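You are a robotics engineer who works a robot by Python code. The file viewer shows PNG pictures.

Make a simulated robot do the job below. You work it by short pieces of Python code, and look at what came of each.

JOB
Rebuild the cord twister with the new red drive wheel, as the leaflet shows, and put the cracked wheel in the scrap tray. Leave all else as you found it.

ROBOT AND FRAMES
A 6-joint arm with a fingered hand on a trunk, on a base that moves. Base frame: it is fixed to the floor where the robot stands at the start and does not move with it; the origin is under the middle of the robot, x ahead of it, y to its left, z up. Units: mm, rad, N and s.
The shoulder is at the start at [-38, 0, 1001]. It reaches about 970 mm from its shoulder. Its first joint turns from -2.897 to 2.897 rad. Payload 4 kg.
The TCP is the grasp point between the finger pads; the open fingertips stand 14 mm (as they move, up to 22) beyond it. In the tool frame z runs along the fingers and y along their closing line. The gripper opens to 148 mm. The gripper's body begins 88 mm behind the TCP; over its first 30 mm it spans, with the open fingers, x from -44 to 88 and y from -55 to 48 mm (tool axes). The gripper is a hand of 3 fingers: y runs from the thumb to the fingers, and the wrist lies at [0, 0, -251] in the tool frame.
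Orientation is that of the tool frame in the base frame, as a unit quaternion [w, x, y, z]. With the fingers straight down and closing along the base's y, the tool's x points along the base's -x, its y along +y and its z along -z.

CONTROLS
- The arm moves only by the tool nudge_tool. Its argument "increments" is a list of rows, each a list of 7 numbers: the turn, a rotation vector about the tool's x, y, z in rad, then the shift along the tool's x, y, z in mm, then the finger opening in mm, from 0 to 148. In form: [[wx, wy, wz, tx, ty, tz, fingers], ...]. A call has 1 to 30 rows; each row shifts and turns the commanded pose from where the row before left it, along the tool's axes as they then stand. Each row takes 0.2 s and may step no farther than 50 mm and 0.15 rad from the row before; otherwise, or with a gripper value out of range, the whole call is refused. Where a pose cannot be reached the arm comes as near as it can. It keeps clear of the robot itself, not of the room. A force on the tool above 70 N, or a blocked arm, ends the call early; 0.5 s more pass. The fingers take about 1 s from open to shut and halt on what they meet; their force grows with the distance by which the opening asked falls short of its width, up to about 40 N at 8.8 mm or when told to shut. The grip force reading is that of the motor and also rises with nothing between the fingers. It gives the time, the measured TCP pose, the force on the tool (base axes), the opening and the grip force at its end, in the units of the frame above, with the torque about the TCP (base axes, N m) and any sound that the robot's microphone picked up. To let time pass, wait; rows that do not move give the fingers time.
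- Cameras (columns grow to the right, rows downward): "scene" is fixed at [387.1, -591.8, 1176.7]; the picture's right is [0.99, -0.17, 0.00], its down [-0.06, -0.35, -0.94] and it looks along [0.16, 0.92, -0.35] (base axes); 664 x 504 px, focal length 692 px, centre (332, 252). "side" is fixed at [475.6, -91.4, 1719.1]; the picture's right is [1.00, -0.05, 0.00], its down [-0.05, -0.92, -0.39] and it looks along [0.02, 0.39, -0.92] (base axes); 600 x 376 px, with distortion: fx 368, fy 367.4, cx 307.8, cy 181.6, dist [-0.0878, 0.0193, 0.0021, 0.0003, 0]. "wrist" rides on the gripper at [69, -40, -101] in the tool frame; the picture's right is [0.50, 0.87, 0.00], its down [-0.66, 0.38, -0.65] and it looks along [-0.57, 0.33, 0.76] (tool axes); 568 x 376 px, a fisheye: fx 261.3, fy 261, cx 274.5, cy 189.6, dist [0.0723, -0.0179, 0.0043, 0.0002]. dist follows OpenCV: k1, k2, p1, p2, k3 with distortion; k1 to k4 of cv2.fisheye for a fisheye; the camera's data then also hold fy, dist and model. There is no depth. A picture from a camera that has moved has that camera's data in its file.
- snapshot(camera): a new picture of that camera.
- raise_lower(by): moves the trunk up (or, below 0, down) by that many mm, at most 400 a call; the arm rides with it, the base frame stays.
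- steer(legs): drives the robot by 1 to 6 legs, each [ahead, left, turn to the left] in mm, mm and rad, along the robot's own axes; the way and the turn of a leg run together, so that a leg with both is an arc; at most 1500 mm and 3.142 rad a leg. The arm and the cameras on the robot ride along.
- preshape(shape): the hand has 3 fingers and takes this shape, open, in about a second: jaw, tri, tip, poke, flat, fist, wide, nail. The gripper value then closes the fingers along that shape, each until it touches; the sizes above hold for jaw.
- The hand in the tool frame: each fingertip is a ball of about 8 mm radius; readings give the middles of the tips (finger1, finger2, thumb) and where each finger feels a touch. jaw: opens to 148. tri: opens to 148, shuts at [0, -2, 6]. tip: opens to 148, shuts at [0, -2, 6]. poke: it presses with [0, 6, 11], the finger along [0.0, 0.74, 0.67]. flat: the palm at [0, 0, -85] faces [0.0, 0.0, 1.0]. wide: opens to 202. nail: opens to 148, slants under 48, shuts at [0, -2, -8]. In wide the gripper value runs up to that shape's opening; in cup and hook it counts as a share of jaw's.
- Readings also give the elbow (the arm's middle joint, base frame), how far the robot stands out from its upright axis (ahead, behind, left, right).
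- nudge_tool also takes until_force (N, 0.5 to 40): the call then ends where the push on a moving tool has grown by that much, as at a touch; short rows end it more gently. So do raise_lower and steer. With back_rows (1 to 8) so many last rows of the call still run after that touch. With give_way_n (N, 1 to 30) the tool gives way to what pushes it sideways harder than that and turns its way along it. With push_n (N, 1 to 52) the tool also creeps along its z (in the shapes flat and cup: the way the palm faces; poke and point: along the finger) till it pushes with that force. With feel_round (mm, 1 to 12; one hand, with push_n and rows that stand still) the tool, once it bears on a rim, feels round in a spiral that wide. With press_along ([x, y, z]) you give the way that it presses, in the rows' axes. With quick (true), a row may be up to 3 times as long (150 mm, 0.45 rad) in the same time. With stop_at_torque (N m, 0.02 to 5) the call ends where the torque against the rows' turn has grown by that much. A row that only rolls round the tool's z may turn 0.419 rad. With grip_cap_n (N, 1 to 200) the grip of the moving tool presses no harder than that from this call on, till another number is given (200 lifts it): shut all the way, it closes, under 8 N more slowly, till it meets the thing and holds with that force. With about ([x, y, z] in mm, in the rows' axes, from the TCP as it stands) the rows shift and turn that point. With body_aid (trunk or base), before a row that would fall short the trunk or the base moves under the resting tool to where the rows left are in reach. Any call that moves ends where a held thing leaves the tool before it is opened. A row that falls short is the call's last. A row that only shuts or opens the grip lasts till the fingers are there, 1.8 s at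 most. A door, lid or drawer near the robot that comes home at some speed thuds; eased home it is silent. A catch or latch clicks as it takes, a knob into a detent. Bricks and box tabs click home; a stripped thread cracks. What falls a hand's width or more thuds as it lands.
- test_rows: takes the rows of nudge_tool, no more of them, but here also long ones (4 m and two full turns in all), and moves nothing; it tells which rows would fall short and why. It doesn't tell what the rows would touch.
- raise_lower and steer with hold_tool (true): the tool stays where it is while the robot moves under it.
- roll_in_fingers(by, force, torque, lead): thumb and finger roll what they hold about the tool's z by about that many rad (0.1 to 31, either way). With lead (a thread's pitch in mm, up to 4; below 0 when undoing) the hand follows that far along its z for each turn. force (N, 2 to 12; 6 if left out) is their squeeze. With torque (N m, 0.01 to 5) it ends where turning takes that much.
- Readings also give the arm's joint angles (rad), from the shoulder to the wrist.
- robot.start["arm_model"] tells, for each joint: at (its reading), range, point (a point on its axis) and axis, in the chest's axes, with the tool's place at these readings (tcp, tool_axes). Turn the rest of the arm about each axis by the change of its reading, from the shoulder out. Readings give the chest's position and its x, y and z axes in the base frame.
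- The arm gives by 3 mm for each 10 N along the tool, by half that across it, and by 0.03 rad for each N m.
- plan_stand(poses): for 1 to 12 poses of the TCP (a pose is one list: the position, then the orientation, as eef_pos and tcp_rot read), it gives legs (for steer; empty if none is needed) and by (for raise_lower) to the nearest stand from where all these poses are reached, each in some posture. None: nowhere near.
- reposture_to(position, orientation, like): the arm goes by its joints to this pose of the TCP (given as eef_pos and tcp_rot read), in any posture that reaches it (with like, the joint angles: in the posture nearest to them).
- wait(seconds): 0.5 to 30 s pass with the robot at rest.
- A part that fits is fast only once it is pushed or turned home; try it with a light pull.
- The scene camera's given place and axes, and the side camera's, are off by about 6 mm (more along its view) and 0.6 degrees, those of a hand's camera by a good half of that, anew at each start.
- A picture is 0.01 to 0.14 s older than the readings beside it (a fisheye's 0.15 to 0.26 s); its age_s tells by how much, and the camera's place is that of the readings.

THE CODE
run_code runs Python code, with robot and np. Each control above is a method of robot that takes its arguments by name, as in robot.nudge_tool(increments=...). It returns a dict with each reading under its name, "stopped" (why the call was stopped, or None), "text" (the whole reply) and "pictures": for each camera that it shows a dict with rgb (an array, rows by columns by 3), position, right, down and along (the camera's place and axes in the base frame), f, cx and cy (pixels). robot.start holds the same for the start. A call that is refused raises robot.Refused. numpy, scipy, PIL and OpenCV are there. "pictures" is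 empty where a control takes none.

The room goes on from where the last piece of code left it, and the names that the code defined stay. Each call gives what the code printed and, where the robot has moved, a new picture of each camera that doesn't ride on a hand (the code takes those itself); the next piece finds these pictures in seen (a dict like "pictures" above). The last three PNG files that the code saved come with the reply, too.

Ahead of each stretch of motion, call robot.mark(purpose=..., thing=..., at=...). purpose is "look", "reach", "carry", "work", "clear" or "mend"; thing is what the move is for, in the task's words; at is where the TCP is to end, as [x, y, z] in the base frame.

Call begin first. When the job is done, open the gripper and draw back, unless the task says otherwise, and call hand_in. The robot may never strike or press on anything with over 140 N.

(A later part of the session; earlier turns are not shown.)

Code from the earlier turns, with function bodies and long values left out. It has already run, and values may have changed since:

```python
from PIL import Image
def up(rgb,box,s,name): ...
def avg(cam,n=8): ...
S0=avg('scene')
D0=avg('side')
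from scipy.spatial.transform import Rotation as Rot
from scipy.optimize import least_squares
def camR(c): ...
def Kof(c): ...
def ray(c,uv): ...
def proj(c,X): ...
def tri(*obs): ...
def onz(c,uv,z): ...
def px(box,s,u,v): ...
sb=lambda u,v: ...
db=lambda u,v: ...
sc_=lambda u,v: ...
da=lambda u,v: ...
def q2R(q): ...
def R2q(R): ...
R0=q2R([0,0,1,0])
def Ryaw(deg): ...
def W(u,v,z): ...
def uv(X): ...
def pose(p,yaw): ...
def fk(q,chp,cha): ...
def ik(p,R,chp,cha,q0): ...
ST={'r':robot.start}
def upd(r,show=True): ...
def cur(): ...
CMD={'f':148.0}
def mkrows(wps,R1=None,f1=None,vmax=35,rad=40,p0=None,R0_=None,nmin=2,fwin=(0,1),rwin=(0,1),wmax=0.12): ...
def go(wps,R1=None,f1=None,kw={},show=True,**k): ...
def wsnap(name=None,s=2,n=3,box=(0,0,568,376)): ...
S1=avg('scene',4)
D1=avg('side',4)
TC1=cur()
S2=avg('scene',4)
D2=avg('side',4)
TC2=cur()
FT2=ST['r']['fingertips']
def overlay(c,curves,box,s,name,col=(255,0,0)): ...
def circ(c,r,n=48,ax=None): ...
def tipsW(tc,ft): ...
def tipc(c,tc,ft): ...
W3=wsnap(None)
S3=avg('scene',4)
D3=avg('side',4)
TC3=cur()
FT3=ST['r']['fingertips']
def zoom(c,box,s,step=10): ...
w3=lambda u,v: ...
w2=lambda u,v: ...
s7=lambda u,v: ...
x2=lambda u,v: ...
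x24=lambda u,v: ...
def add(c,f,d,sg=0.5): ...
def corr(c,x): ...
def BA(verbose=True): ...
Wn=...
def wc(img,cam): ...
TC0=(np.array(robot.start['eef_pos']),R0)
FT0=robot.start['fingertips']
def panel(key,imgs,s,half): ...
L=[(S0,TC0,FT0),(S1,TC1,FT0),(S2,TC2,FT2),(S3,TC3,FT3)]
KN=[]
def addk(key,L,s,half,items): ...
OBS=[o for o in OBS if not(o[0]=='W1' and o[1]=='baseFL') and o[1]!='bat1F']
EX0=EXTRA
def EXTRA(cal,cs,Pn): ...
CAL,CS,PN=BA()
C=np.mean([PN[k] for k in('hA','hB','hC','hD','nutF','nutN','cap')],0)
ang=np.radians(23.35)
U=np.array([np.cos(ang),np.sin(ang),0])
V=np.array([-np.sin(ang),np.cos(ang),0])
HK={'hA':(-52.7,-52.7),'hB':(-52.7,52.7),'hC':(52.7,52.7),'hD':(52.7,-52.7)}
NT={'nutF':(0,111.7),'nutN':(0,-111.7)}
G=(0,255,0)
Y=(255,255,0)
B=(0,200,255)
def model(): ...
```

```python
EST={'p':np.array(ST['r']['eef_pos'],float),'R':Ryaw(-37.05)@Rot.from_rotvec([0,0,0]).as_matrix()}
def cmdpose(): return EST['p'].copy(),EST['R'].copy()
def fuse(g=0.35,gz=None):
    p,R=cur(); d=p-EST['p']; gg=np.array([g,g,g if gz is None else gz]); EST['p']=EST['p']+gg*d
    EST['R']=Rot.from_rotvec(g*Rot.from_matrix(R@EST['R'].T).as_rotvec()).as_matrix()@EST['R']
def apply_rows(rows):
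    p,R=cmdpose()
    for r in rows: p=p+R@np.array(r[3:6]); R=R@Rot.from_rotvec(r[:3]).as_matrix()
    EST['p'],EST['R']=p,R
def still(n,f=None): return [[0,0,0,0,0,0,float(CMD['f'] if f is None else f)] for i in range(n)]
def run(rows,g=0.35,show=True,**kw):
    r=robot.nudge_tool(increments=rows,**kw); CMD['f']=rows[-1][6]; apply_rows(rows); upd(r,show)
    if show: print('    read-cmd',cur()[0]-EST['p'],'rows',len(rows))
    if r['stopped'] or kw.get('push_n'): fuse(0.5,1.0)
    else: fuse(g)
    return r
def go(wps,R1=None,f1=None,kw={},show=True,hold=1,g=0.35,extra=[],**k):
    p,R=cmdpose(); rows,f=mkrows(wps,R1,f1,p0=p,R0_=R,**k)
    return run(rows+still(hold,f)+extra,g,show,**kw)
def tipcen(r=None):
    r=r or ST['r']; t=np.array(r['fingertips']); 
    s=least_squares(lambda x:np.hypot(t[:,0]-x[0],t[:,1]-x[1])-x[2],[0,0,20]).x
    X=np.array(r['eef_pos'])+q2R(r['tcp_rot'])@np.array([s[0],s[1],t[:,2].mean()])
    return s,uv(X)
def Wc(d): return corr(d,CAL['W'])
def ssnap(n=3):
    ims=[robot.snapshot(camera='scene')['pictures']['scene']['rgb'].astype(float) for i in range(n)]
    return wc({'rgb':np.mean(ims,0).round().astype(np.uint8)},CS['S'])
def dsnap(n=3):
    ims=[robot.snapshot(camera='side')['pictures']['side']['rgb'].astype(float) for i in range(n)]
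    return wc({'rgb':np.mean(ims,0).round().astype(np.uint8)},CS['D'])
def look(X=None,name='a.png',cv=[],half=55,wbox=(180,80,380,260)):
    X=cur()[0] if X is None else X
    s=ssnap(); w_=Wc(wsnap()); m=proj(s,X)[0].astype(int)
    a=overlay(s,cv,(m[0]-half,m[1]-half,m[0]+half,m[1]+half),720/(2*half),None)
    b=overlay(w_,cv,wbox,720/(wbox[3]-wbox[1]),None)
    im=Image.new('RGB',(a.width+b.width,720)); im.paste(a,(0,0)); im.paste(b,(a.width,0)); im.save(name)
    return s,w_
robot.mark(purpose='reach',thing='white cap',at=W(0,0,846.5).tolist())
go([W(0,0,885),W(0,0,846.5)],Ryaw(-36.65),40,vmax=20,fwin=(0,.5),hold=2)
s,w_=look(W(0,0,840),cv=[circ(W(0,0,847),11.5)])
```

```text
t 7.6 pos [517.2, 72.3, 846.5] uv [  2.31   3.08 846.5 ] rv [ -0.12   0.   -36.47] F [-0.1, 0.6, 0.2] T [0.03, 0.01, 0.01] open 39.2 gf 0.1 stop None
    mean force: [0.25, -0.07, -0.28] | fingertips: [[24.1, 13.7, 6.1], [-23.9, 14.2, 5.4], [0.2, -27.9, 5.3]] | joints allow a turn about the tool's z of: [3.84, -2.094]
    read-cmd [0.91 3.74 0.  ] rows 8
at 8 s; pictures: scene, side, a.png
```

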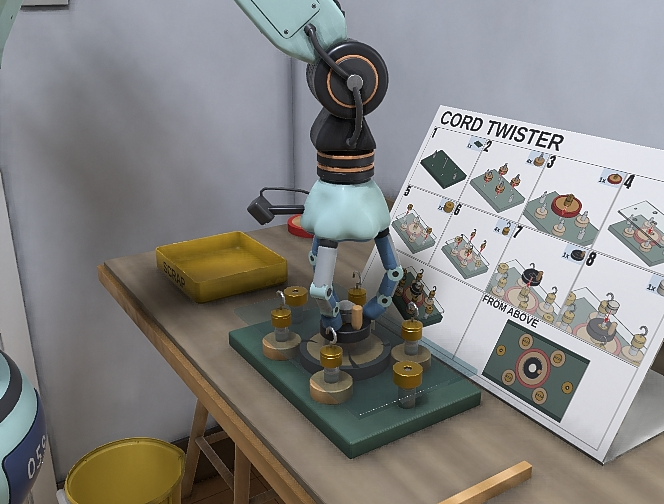

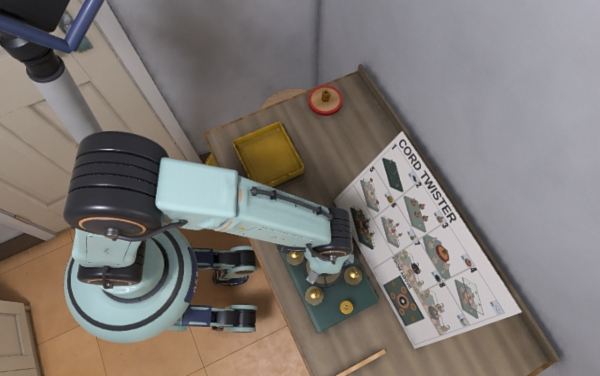

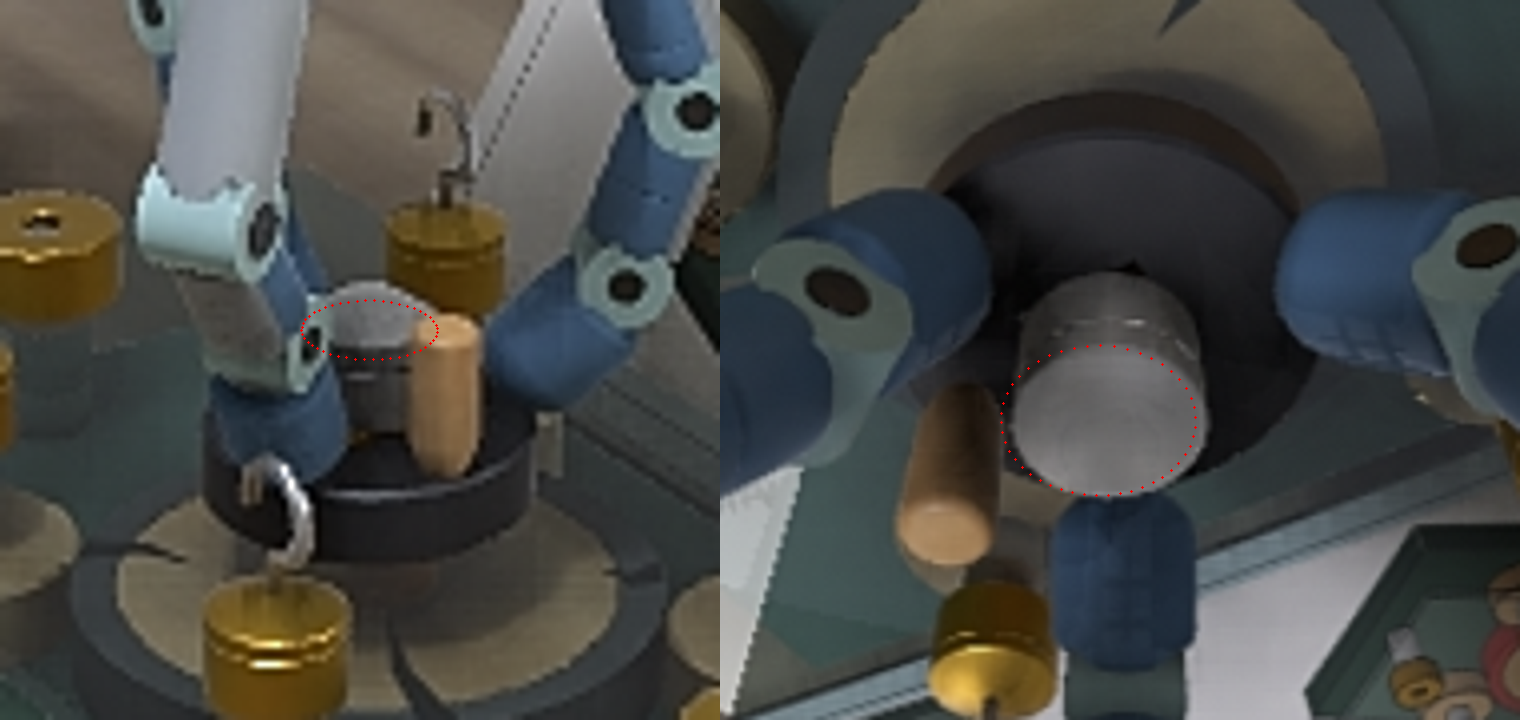

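```python
from scipy.ndimage import map_coordinates, gaussian_filter
from scipy.optimize import minimize
def grads(rgb,sg=0.7):
    I=np.sqrt(rgb.astype(float)+4)
    return [np.stack([gaussian_filter(I[...,k],sg,order=o) for k in range(3)],-1) for o in((0,1),(1,0))]
def escore(c,Gs,curves,d,cap=0.6):
    tot=0;n=0
    for cv in curves:
        P=proj(c,cv+d); t=np.gradient(P,axis=0); t/=np.linalg.norm(t,axis=1)[:,None]+1e-9
        g=np.stack([map_coordinates(Gs[0][...,k],[P[:,1],P[:,0]],order=1)*t[:,1]-map_coordinates(Gs[1][...,k],[P[:,1],P[:,0]],order=1)*t[:,0] for k in range(3)],1)
        m=np.linalg.norm(g,axis=1); tot+=np.tanh(m/cap).sum(); n+=len(m)
    return tot/n
def efit(c,curves,rng=4,dz=False,step=1.0):
    Gs=grads(c['rgb']); best=max(((escore(c,Gs,curves,np.array([x,y,0])),x,y) for x in np.arange(-rng,rng+.1,step) for y in np.arange(-rng,rng+.1,step)))
    x0=np.array([best[1],best[2],0.])
    f=(lambda x:-escore(c,Gs,curves,x)) if dz else (lambda x:-escore(c,Gs,curves,np.r_[x,0]))
    x0=x0 if dz else x0[:2]
    s=minimize(f,x0,method='Nelder-Mead',options=dict(initial_simplex=np.vstack([x0,x0+0.6*np.eye(len(x0))]),xatol=.02,fatol=1e-5))
    return (s.x if dz else np.r_[s.x,0]),-s.fun
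CT=corr(Wn,CAL['W']); 
def tcp_cam(w_):
    R=camR(w_).T@camR(CT); return w_['position']-R@CT['position'],R
# refine the model on the reference picture
ref=wc(W3,CS['W3'])
def fitr(c,cen,r0,z):
    out=[]
    for r in np.arange(r0-1.5,r0+1.6,.5):
        d,sc=efit(c,[circ(W(*cen,z),r,int(40+r*2))],1.5,step=.75); out.append((sc,r,d))
    sc,r,d=max(out,key=lambda x:x[0]); return round(sc,2),r,np.array([d@U,d@V]).round(2)
for k,c_ in HK.items(): print(k,fitr(ref,c_,22,798))
print('wheel in',fitr(ref,(0,0),44,799.5),'nutF',fitr(ref,NT['nutF'],14.2,824.7),'cap',fitr(ref,(0,0),11.5,847))
def statics(wheel=True):
    cv=[circ(W(u,v,798),22,80) for u,v in HK.values()]
    if wheel: cv+=[circ(W(0,0,799.5),44,160)]
    return cv
for c in (ref,w_):
    print(efit(c,statics()),efit(c,statics(),dz=True),tcp_cam(c)[0],c['tcp'][0])
```

```text
hA (np.float64(0.94), np.float64(22.0), array([-0.09, -0.59]))
hB (np.float64(0.57), np.float64(22.0), array([0.37, 0.33]))
hC (np.float64(0.77), np.float64(22.0), array([-0.28,  0.92]))
hD (np.float64(0.86), np.float64(22.0), array([ 0.42, -0.34]))
wheel in (np.float64(0.85), np.float64(44.0), array([ 0.54, -0.29])) nutF (np.float64(0.97), np.float64(14.7), array([0.3 , 0.45])) cap (np.float64(0.99), np.float64(11.5), array([ 0.92, -0.93]))
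(array([0.  , 0.18, 0.  ]), np.float64(0.7840285588689937)) (array([-0.17,  0.13,  0.85]), np.float64(0.7914037972607662)) [517.55  64.99 918.83] [518.   64.  918.8]
(array([-0.51,  0.92,  0.  ]), np.float64(0.555166679910838)) (array([-0.39,  0.97, -0.64]), np.float64(0.5598006563682759)) [516.46  72.32 844.88] [517.2  72.3 846.5]
at 8 s; pictures: none, as the robot has not moved
```

```python
def loc(w_,cv=None,dz=True):
    d,sc=efit(w_,cv or statics(WHEEL[0]),dz=dz); p=tcp_cam(w_)[0]-d
    print('   loc',uv(p),'score',round(sc,2),'read',uv(cur()[0]),'cam',uv(tcp_cam(w_)[0]),'cmd',uv(EST['p'])); return p
WHEEL=[True]
p=loc(w_); EST['p']=np.array([516.9,71.3,846.0])
go([W(0.2,-0.2,846.3)],None,34,hold=0,extra=still(1,0)+still(2,0),kw=dict(grip_cap_n=30))
print(tipcen())
s,w_=look(W(0,0,840),cv=[circ(W(0,0,847),11.5)]); loc(w_)
```

```text
loc [  1.62   2.34 845.51] score 0.56 read [  2.31   3.08 846.5 ] cam [  1.64   3.39 844.88] cmd [  0.81   1.08 846.5 ]
t 10.1 pos [514.8, 68.4, 848.7] uv [ -1.43   0.45 848.7 ] rv [  0.    -0.23 -36.36] F [-0.3, 0.5, -0.7] T [0.01, 0.03, 0.02] open 25.8 gf 29.9 stop None
    mean force: [-0.16, 0.06, -0.15] | fingertips: [[13.8, 8.4, 3.5], [-14.6, 7.7, 2.8], [-0.2, -14.6, 2.0]] | touch: [[9.4, 5.5, 2.8], [-10.4, 6.3, 3.1], [-0.1, -9.7, 2.5]] | joints allow a turn about the tool's z of: [3.84, -1.92] | heard: pop
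    read-cmd [-1.76 -0.05  2.4 ] rows 5
(array([-0.23,  1.18, 15.78]), array([ -0.29,   0.84, 845.94]))
   loc [  0.03  -0.41 846.27] score 0.58 read [ -1.43   0.45 848.7 ] cam [  0.38  -0.73 847.49] cmd [ -0.37   0.03 847.14]
at 10 s; pictures: scene, side, a.png
```

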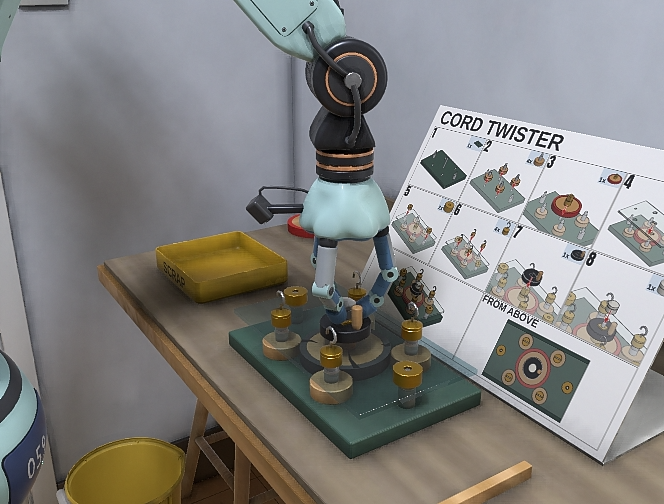

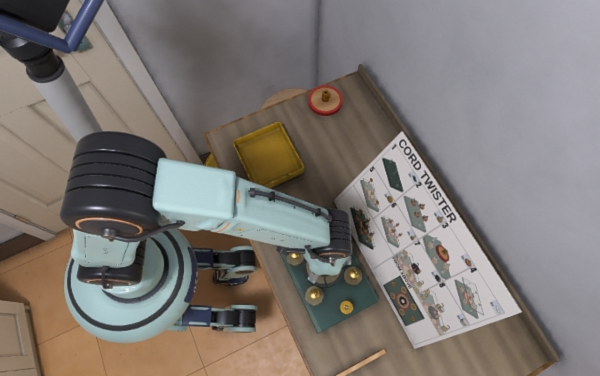

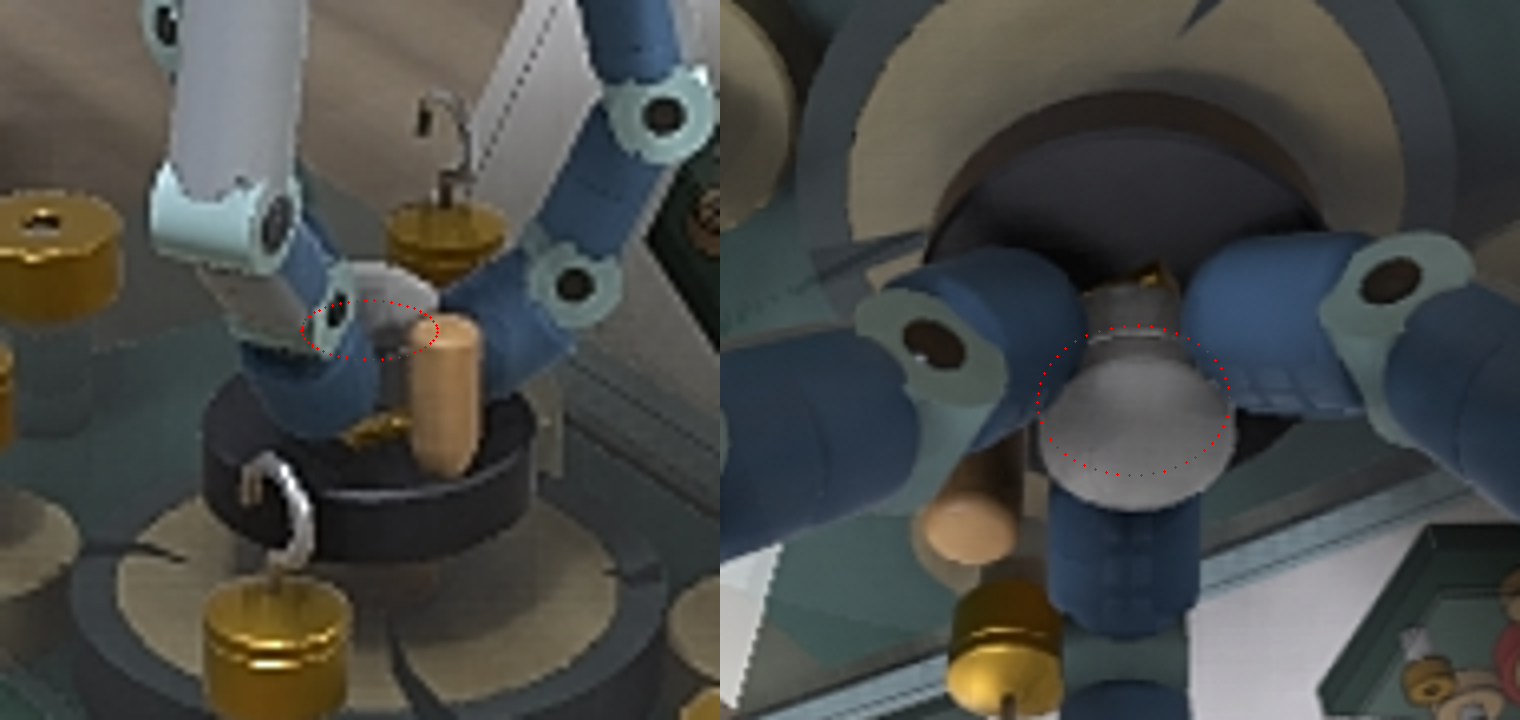

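```python
EST['p']=W(0.1,-0.3,846.5)
SP={'nutN':(-50,203),'nutF':(10,203),'hA':(68,208),'hB':(135,248),'hD':(137,311),'hC':(197,252),'cap':(199,314),'crank':(150,392)}
RY=Ryaw(-36.65); ZT=766.0
r=ST['r']
for k,(u,v) in SP.items():
    q,e=ik(W(u,v,779),RY,r['chest position'],r['chest axes'],r['joint angles']); print(k,q,round(e,1))
robot.mark(purpose='carry',thing='white cap',at=W(*SP['cap'],779).tolist())
go([W(0.1,-0.3,876)],None,0,vmax=10,g=0.15,hold=1)
s,w_=look(W(0,0,850),cv=[],wbox=(180,60,380,260)); loc(w_); Wcap=w_; Scap=s
```

```text
nutN [-0.5   0.21  0.    2.37 -0.25  0.4  -0.21] 0.0
nutF [-0.49  0.3   0.    2.18 -0.19  0.49 -0.28] 0.0
hA [-0.49  0.4   0.    1.98 -0.17  0.6  -0.31] 0.0
hB [-0.56  0.54  0.    1.71 -0.16  0.73 -0.27] 0.0
hD [-0.67  0.58  0.    1.65 -0.18  0.76 -0.14] 0.0
hC [-0.55  0.67  0.    1.44 -0.13  0.87 -0.3 ] 0.0
cap [-0.65  0.71  0.    1.37 -0.15  0.9  -0.19] 0.0
crank [-0.8   0.68  0.    1.49 -0.19  0.85 -0.01] 0.0
t 12.2 pos [516.3, 67.1, 878.1] uv [ -0.57  -1.34 878.1 ] rv [ -0.12  -0.12 -36.47] F [-0.5, 0.6, -0.9] T [-0.01, -0.02, -0.01] open 25.8 gf 30.1 stop None
    fingertips: [[13.8, 8.4, 3.5], [-14.6, 7.7, 2.8], [-0.2, -14.6, 2.0]] | touch: [[9.4, 5.4, 2.5], [-10.8, 6.0, 2.5], [0.5, -9.5, 3.1]] | joints allow a turn about the tool's z of: [3.84, -1.92]
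    read-cmd [-0.21 -1.22  2.1 ] rows 6
   loc [ -0.01  -1.17 877.04] score 0.61 read [ -0.57  -1.34 878.1 ] cam [ -0.67  -1.54 878.  ] cmd [ -0.    -0.46 876.32]
at 12 s; pictures: scene, side, a.png
```

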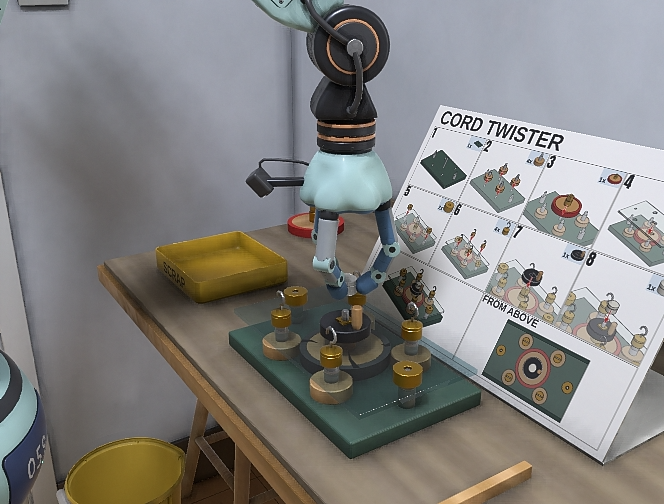

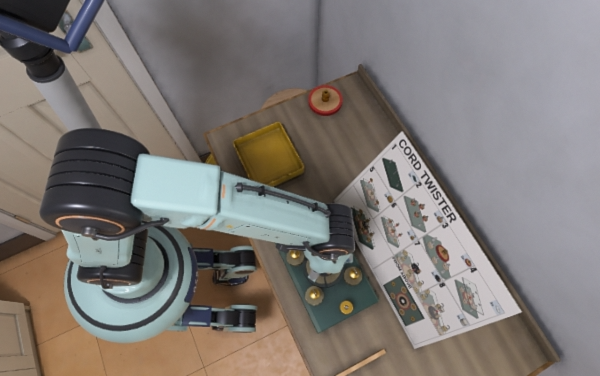

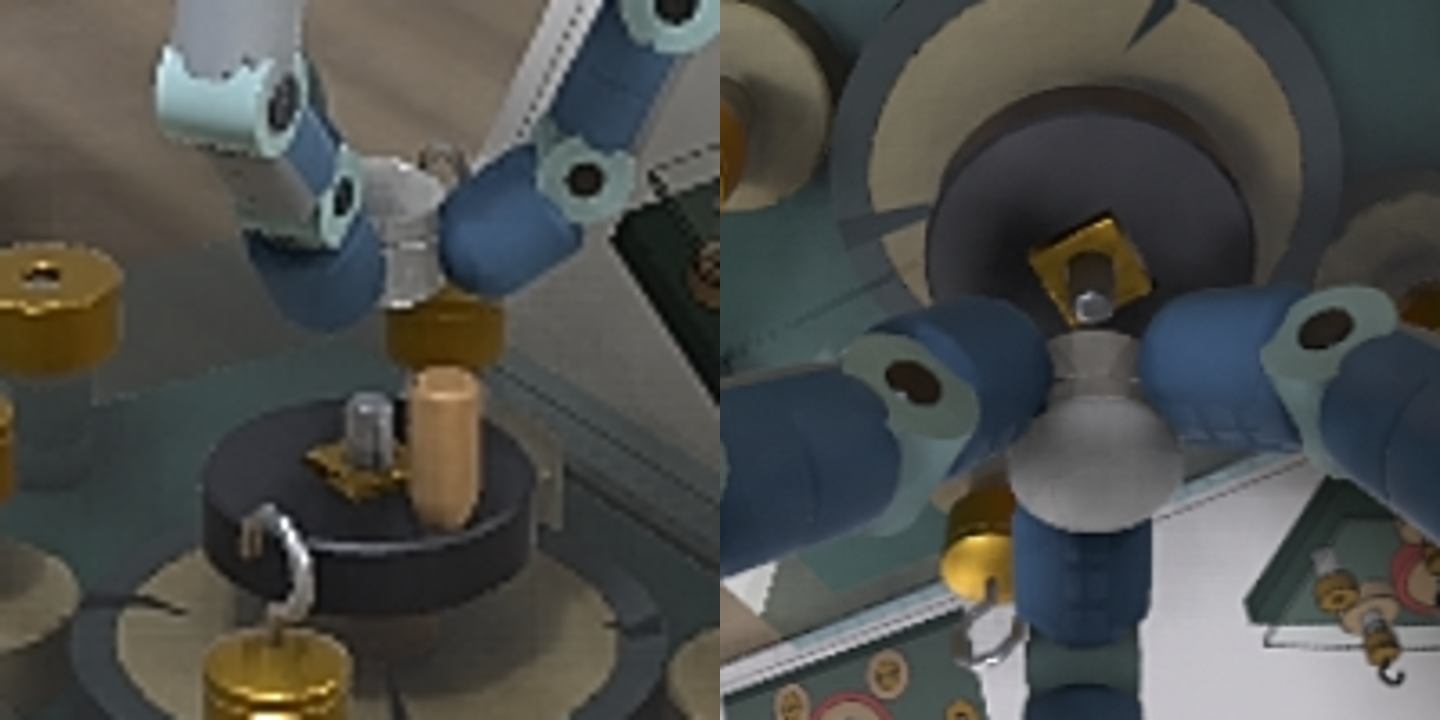

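```python
def touchdown(zend,force=3,step=2.5,**kw):
    p,R=cmdpose(); n=max(1,int(np.ceil((p[2]-zend)/step))); d=R.T@np.array([0,0,(zend-p[2])/n])
    rows=[[0,0,0,*map(float,d),float(CMD['f'])] for i in range(n)]
    r=robot.nudge_tool(increments=rows,until_force=force,**kw); apply_rows(rows); upd(r)
    if r['stopped']: EST['p'][2]=cur()[0][2]
    return r
u,v=SP['cap']
go([W(0,0,892),W(40,200,892),W(u,v,845),W(u,v,786)],None,0,vmax=42,rad=[15,90,40],g=0.15,hold=0)
touchdown(772)
s,w_=look(W(u,v,775),cv=[circ(W(u,v,766),11.5)],half=40)
```

```text
t 15.3 pos [574.7, 433.3, 782.7] uv [198.19 311.72 782.7 ] rv [ -0.35   0.35 -36.47] F [0.3, -1.4, -0.7] T [-0.03, 0.01, 0.02] open 25.7 gf 29.6 stop None
    fingertips: [[13.8, 8.4, 3.5], [-15.5, 9.4, 4.0], [0.0, -14.2, 2.5]] | touch: [[9.4, 6.9, 2.9], [-11.2, 7.1, 2.3], [0.4, -9.8, 1.7]] | joints allow a turn about the tool's z of: [3.142, -2.793]
    read-cmd [ 0.16 -2.41 -3.3 ] rows 13
t 17.2 pos [572.7, 433.7, 774.4] uv [196.51 312.88 774.4 ] rv [ -0.23   0.47 -36.47] F [-0.4, 0.0, 1.0] T [-0.02, -0.02, 0.01] open 25.6 gf 30.7 stop stopped in row 6: the force on the tool changed by as much as was asked; the commanded pose now lies on the row's line, as far along as the tool got
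    fingertips: [[12.9, 9.1, 3.5], [-15.5, 9.4, 4.0], [0.0, -14.2, 2.5]] | touch: [[8.7, 7.0, 2.6], [-10.0, 7.2, 3.2], [-0.3, -10.6, 1.7]] | joints allow a turn about the tool's z of: [3.142, -2.793] | stopped in row 6: the force on the tool changed by as much as was asked; the commanded pose now lies on the row's line, as far along as the tool got
at 17 s; pictures: scene, side, a.png
```

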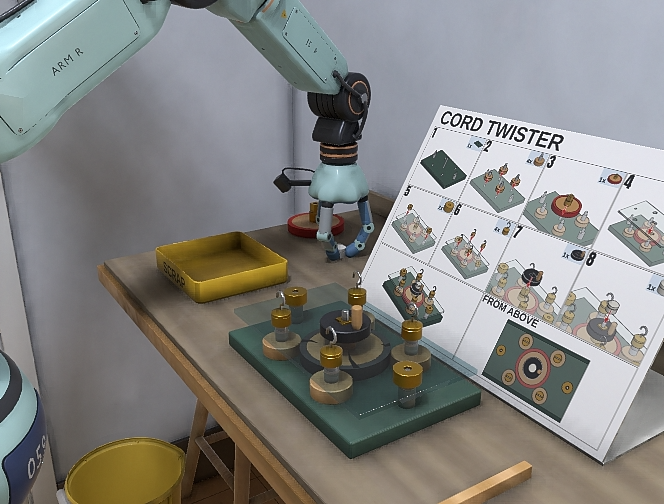

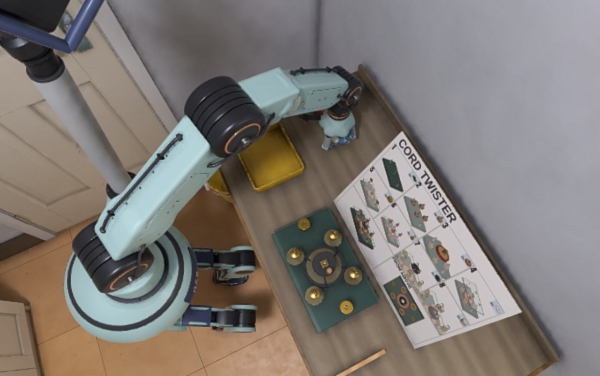

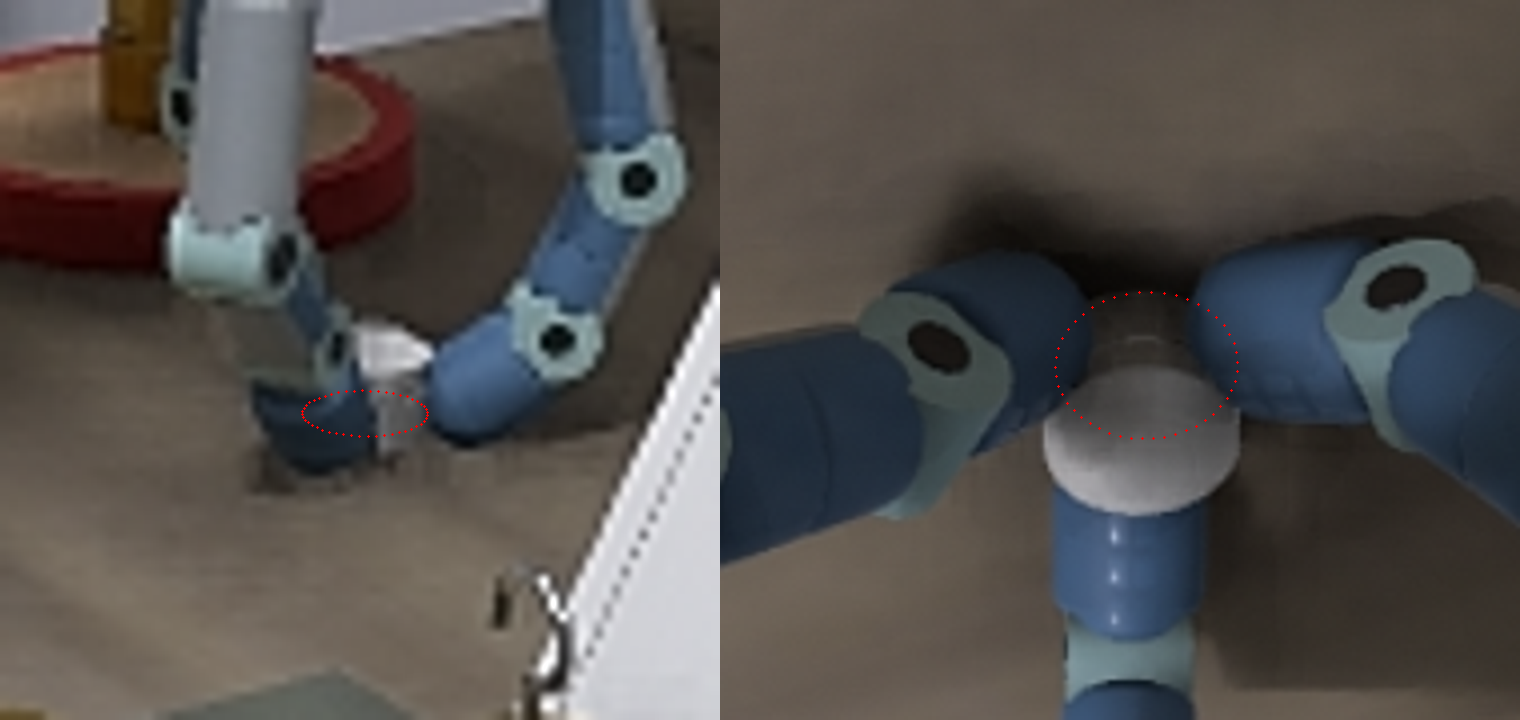

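```python
def dz_rows(lst):
    p,R=cmdpose(); return [[0,0,0,*map(float,R.T@np.array([0,0,dz])),float(f)] for dz,f in lst]
def release_go(pre,wps,R1=None,f1=None,hold=2,g=0.15,**k):
    rows=dz_rows(pre); p,R=cmdpose(); p=p+np.array([0,0,sum(d for d,f in pre)]); CMD['f']=pre[-1][1]
    r2,f=mkrows(wps,R1,f1,p0=p,R0_=R,**k)
    return run(rows+r2+still(hold,f),g)
PARK={'cap':cmdpose()[0]}
robot.mark(purpose='clear',thing='white cap',at=W(u,v,810).tolist())
release_go([(1,28),(2,40),(1,40)],[W(u,v,812)],None,40,hold=0,vmax=20)
wp=Wc(wsnap()); sp_=ssnap()
robot.mark(purpose='reach',thing='crank',at=W(0,0,829).tolist())
go([W(u-15,v-10,860),W(40,200,897),W(0,0,897),W(0,0,878)],RY,70,vmax=42,rad=[30,90,18],g=0.15,hold=2,fwin=(0,.6))
s,w_=look(W(0,0,850),cv=[circ(W(0,0,829.5),28.5)],wbox=(160,40,400,260)); p=loc(w_)
up(wp['rgb'],(180,60,380,260),3,'b.png')
```

```text
t 18.6 pos [573.7, 434.8, 811.9] uv [197.86 313.49 811.9 ] rv [ -0.23   0.47 -36.47] F [-0.2, -0.6, -0.1] T [-0.02, 0.03, 0.02] open 39.4 gf 0.0 stop None
    fingertips: [[24.7, 14.1, 6.4], [-23.7, 13.7, 6.1], [-0.3, -27.5, 6.3]] | joints allow a turn about the tool's z of: [3.142, -2.793]
    read-cmd [-0.84 -0.91 -0.1 ] rows 5
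t 22.0 pos [515.7, 66.9, 878.0] uv [ -1.2   -1.29 878.  ] rv [ -0.23   0.12 -36.47] F [0.1, -0.2, 0.4] T [-0.02, 0.0, -0.01] open 68.5 gf 0.0 stop None
    mean force: [0.09, 0.18, -0.02] | fingertips: [[35.5, 20.4, 5.4], [-36.6, 22.2, 5.9], [-0.4, -42.7, 6.3]] | joints allow a turn about the tool's z of: [3.84, -1.92]
    read-cmd [-0.59 -1.66  0.  ] rows 14
   loc [ -2.33  -0.9  877.42] score 0.67 read [ -1.2   -1.29 878.  ] cam [ -0.85   0.12 878.08] cmd [ -0.18  -0.19 878.  ]
at 22 s; pictures: scene, side, a.png, b.png
```

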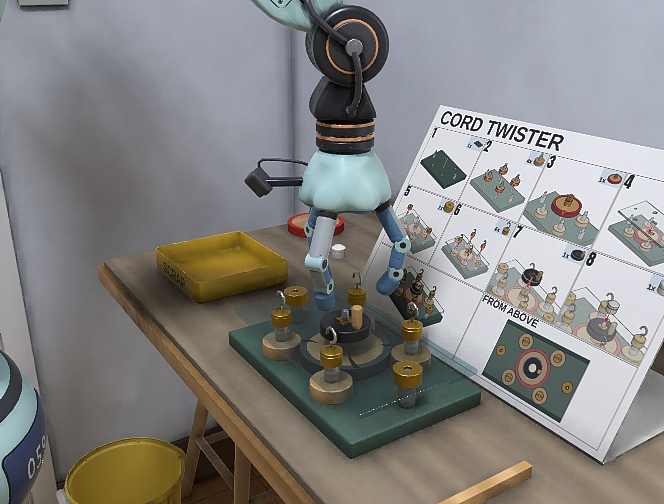

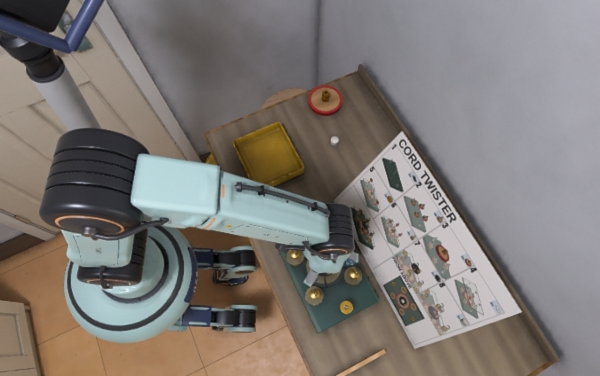

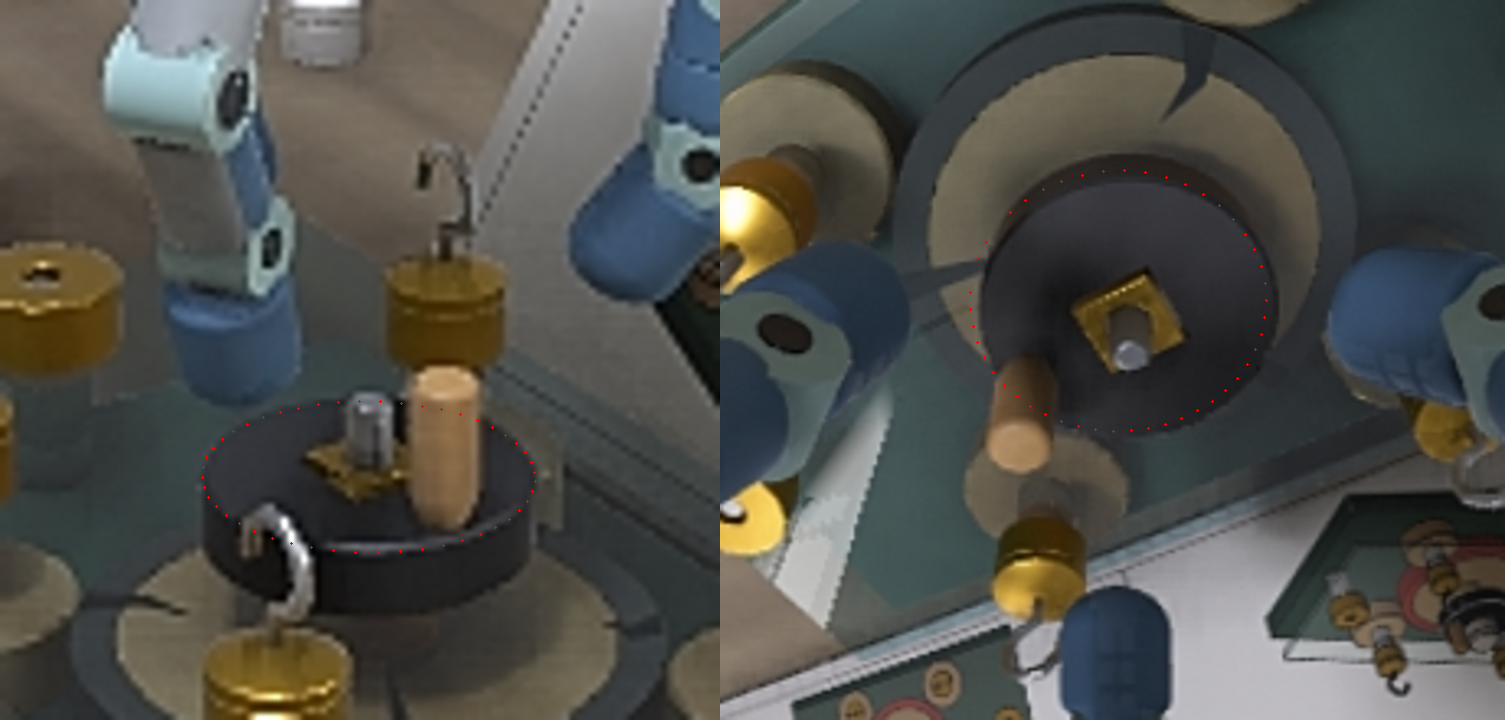

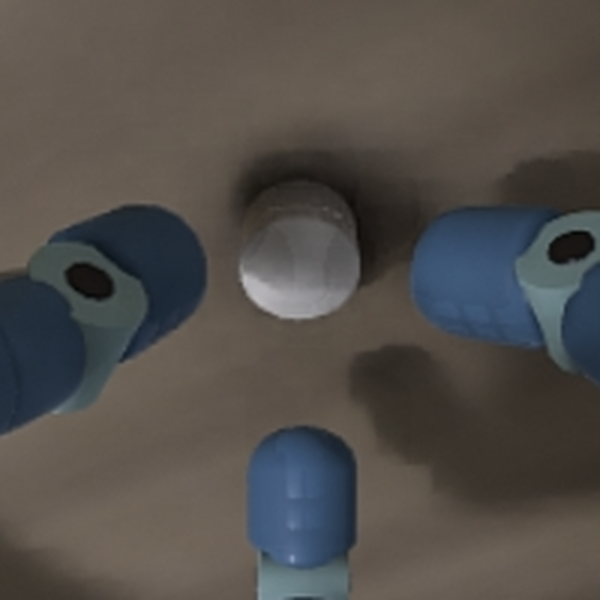

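```python
def setloc(p,g=0.8,gz=0.4): EST['p']=EST['p']+np.array([g,g,gz])*(p-EST['p'])
setloc(p)
go([W(0,0,862),W(0,0,829)],RY,70,vmax=16,g=0.1,hold=1)
w_=Wc(wsnap()); p=loc(w_)
if np.linalg.norm((p-W(0,0,0))[:2])<3:
    setloc(p)
    go([W(0,0,829)],None,66,hold=0,extra=still(3,0),g=0.1,kw=dict(grip_cap_n=18))
    print(tipcen())
s,w_=look(W(0,0,830),cv=[circ(W(0,0,829.5),28.5)],wbox=(160,60,400,280)); p=loc(w_); Wcr0=w_
```

```text
t 23.4 pos [518.2, 70.2, 829.7] uv [  2.4    0.75 829.7 ] rv [ -0.23   0.12 -36.47] F [-0.2, 0.2, 0.5] T [-0.01, -0.02, -0.03] open 68.5 gf 0.0 stop None
    fingertips: [[35.5, 20.4, 5.4], [-36.6, 22.2, 5.9], [-0.4, -42.7, 6.3]] | joints allow a turn about the tool's z of: [3.84, -2.094]
    read-cmd [1.91 1.64 0.7 ] rows 6
   loc [  2.22   0.24 831.98] score 0.48 read [  2.4    0.75 829.7 ] cam [  1.31   1.14 827.97] cmd [  0.24   0.08 829.07]
t 25.5 pos [515.4, 69.4, 828.8] uv [ -0.49   1.13 828.8 ] rv [ -0.35   0.   -36.47] F [0.7, 1.5, 0.4] T [0.01, 0.05, 0.04] open 52.9 gf 17.7 stop None
    mean force: [0.34, -0.02, -0.05] | fingertips: [[28.9, 17.0, 4.6], [-29.9, 17.2, 5.5], [0.2, -32.3, 5.0]] | touch: [[25.3, 14.7, 5.0], [-24.9, 15.3, 5.8], [0.2, -28.4, 4.9]] | joints allow a turn about the tool's z of: [3.84, -1.92]
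    read-cmd [-0.89  0.84 -0.2 ] rows 5
(array([-0.55,  1.14, 33.45]), array([  0.76,   1.2 , 823.76]))
   loc [ -0.43   0.29 828.51] score 0.52 read [ -0.49   1.13 828.8 ] cam [ -0.12   0.34 828.07] cmd [ -0.05   0.11 828.98]
at 26 s; pictures: scene, side, a.png
```

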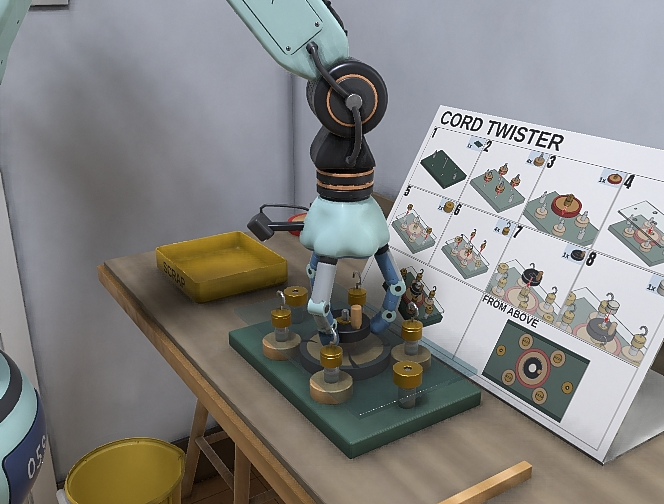

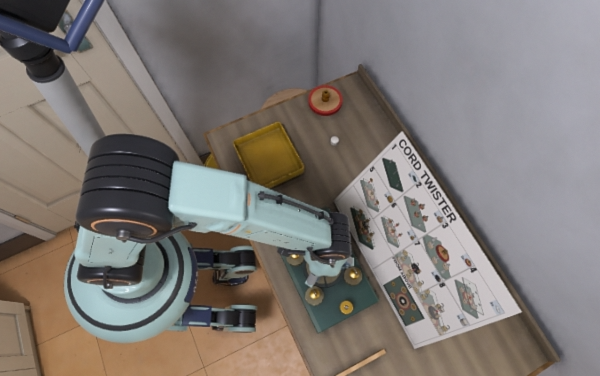

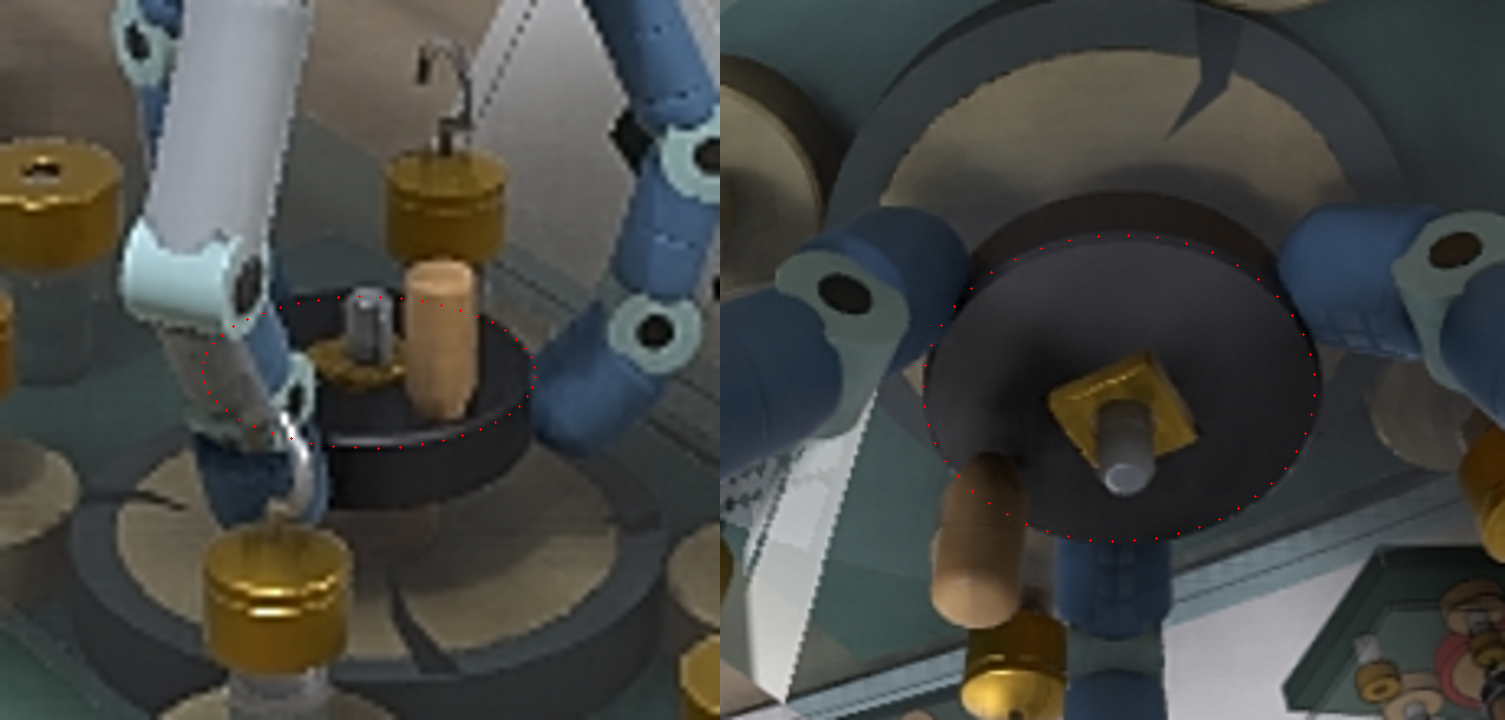

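```python
u,v=SP['crank']
robot.mark(purpose='carry',thing='crank',at=W(u,v,777).tolist())
r=go([W(0,0,862)],None,0,vmax=9,g=0.05,hold=0,kw=dict(until_force=15))
s,w_=look(W(0,0,835),cv=[],wbox=(160,40,400,260)); Wcr1=w_
if not r['stopped']:
    go([W(0,0,895),W(40,200,895),W(u,v,850),W(u,v,785)],None,0,vmax=42,rad=[18,90,40],g=0.05,hold=0)
    touchdown(770)
    s,w_=look(W(u,v,775),'b.png',cv=[circ(W(u,v,764),28.5)],half=45,wbox=(160,60,400,280))
```

```text
t 27.5 pos [515.6, 69.3, 862.2] uv [ -0.34   0.96 862.2 ] rv [ -0.23   0.12 -36.47] F [0.3, -0.2, -1.3] T [0.02, 0.0, 0.01] open 52.9 gf 17.7 stop None
    fingertips: [[28.9, 17.0, 4.6], [-28.9, 17.1, 5.6], [0.2, -32.3, 5.0]] | touch: [[25.1, 14.5, 5.2], [-24.1, 15.3, 6.6], [-0.2, -28.0, 5.0]] | joints allow a turn about the tool's z of: [3.84, -1.92]
    read-cmd [-0.69  0.74  0.2 ] rows 6
t 30.7 pos [500.2, 487.0, 782.4] uv [151.07 390.55 782.4 ] rv [ -0.47   0.   -36.58] F [-0.8, -0.1, -1.1] T [-0.02, -0.01, -0.04] open 52.4 gf 18.2 stop None
    fingertips: [[28.9, 17.0, 4.6], [-28.9, 17.1, 5.6], [-0.1, -32.3, 5.2]] | touch: [[24.7, 15.0, 5.4], [-24.6, 15.3, 5.3], [-0.7, -26.2, 4.6]] | joints allow a turn about the tool's z of: [2.967, -2.967]
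    read-cmd [ 1.56 -0.91 -2.6 ] rows 14
t 32.2 pos [497.8, 488.2, 776.1] uv [149.34 392.6  776.1 ] rv [ -0.47   0.   -36.47] F [-1.1, -0.2, 0.5] T [0.0, 0.01, 0.03] open 52.4 gf 18.1 stop stopped in row 5: the force on the tool changed by as much as was asked; the commanded pose now lies on the row's line, as far along as the tool got
    fingertips: [[28.9, 17.0, 4.6], [-29.6, 16.6, 5.5], [-0.1, -32.3, 5.2]] | touch: [[24.5, 14.3, 5.7], [-24.8, 15.0, 5.6], [0.6, -27.3, 5.1]] | joints allow a turn about the tool's z of: [2.967, -2.967] | stopped in row 5: the force on the tool changed by as much as was asked; the commanded pose now lies on the row's line, as far along as the tool got
at 32 s; pictures: scene, side, a.png, b.png
```

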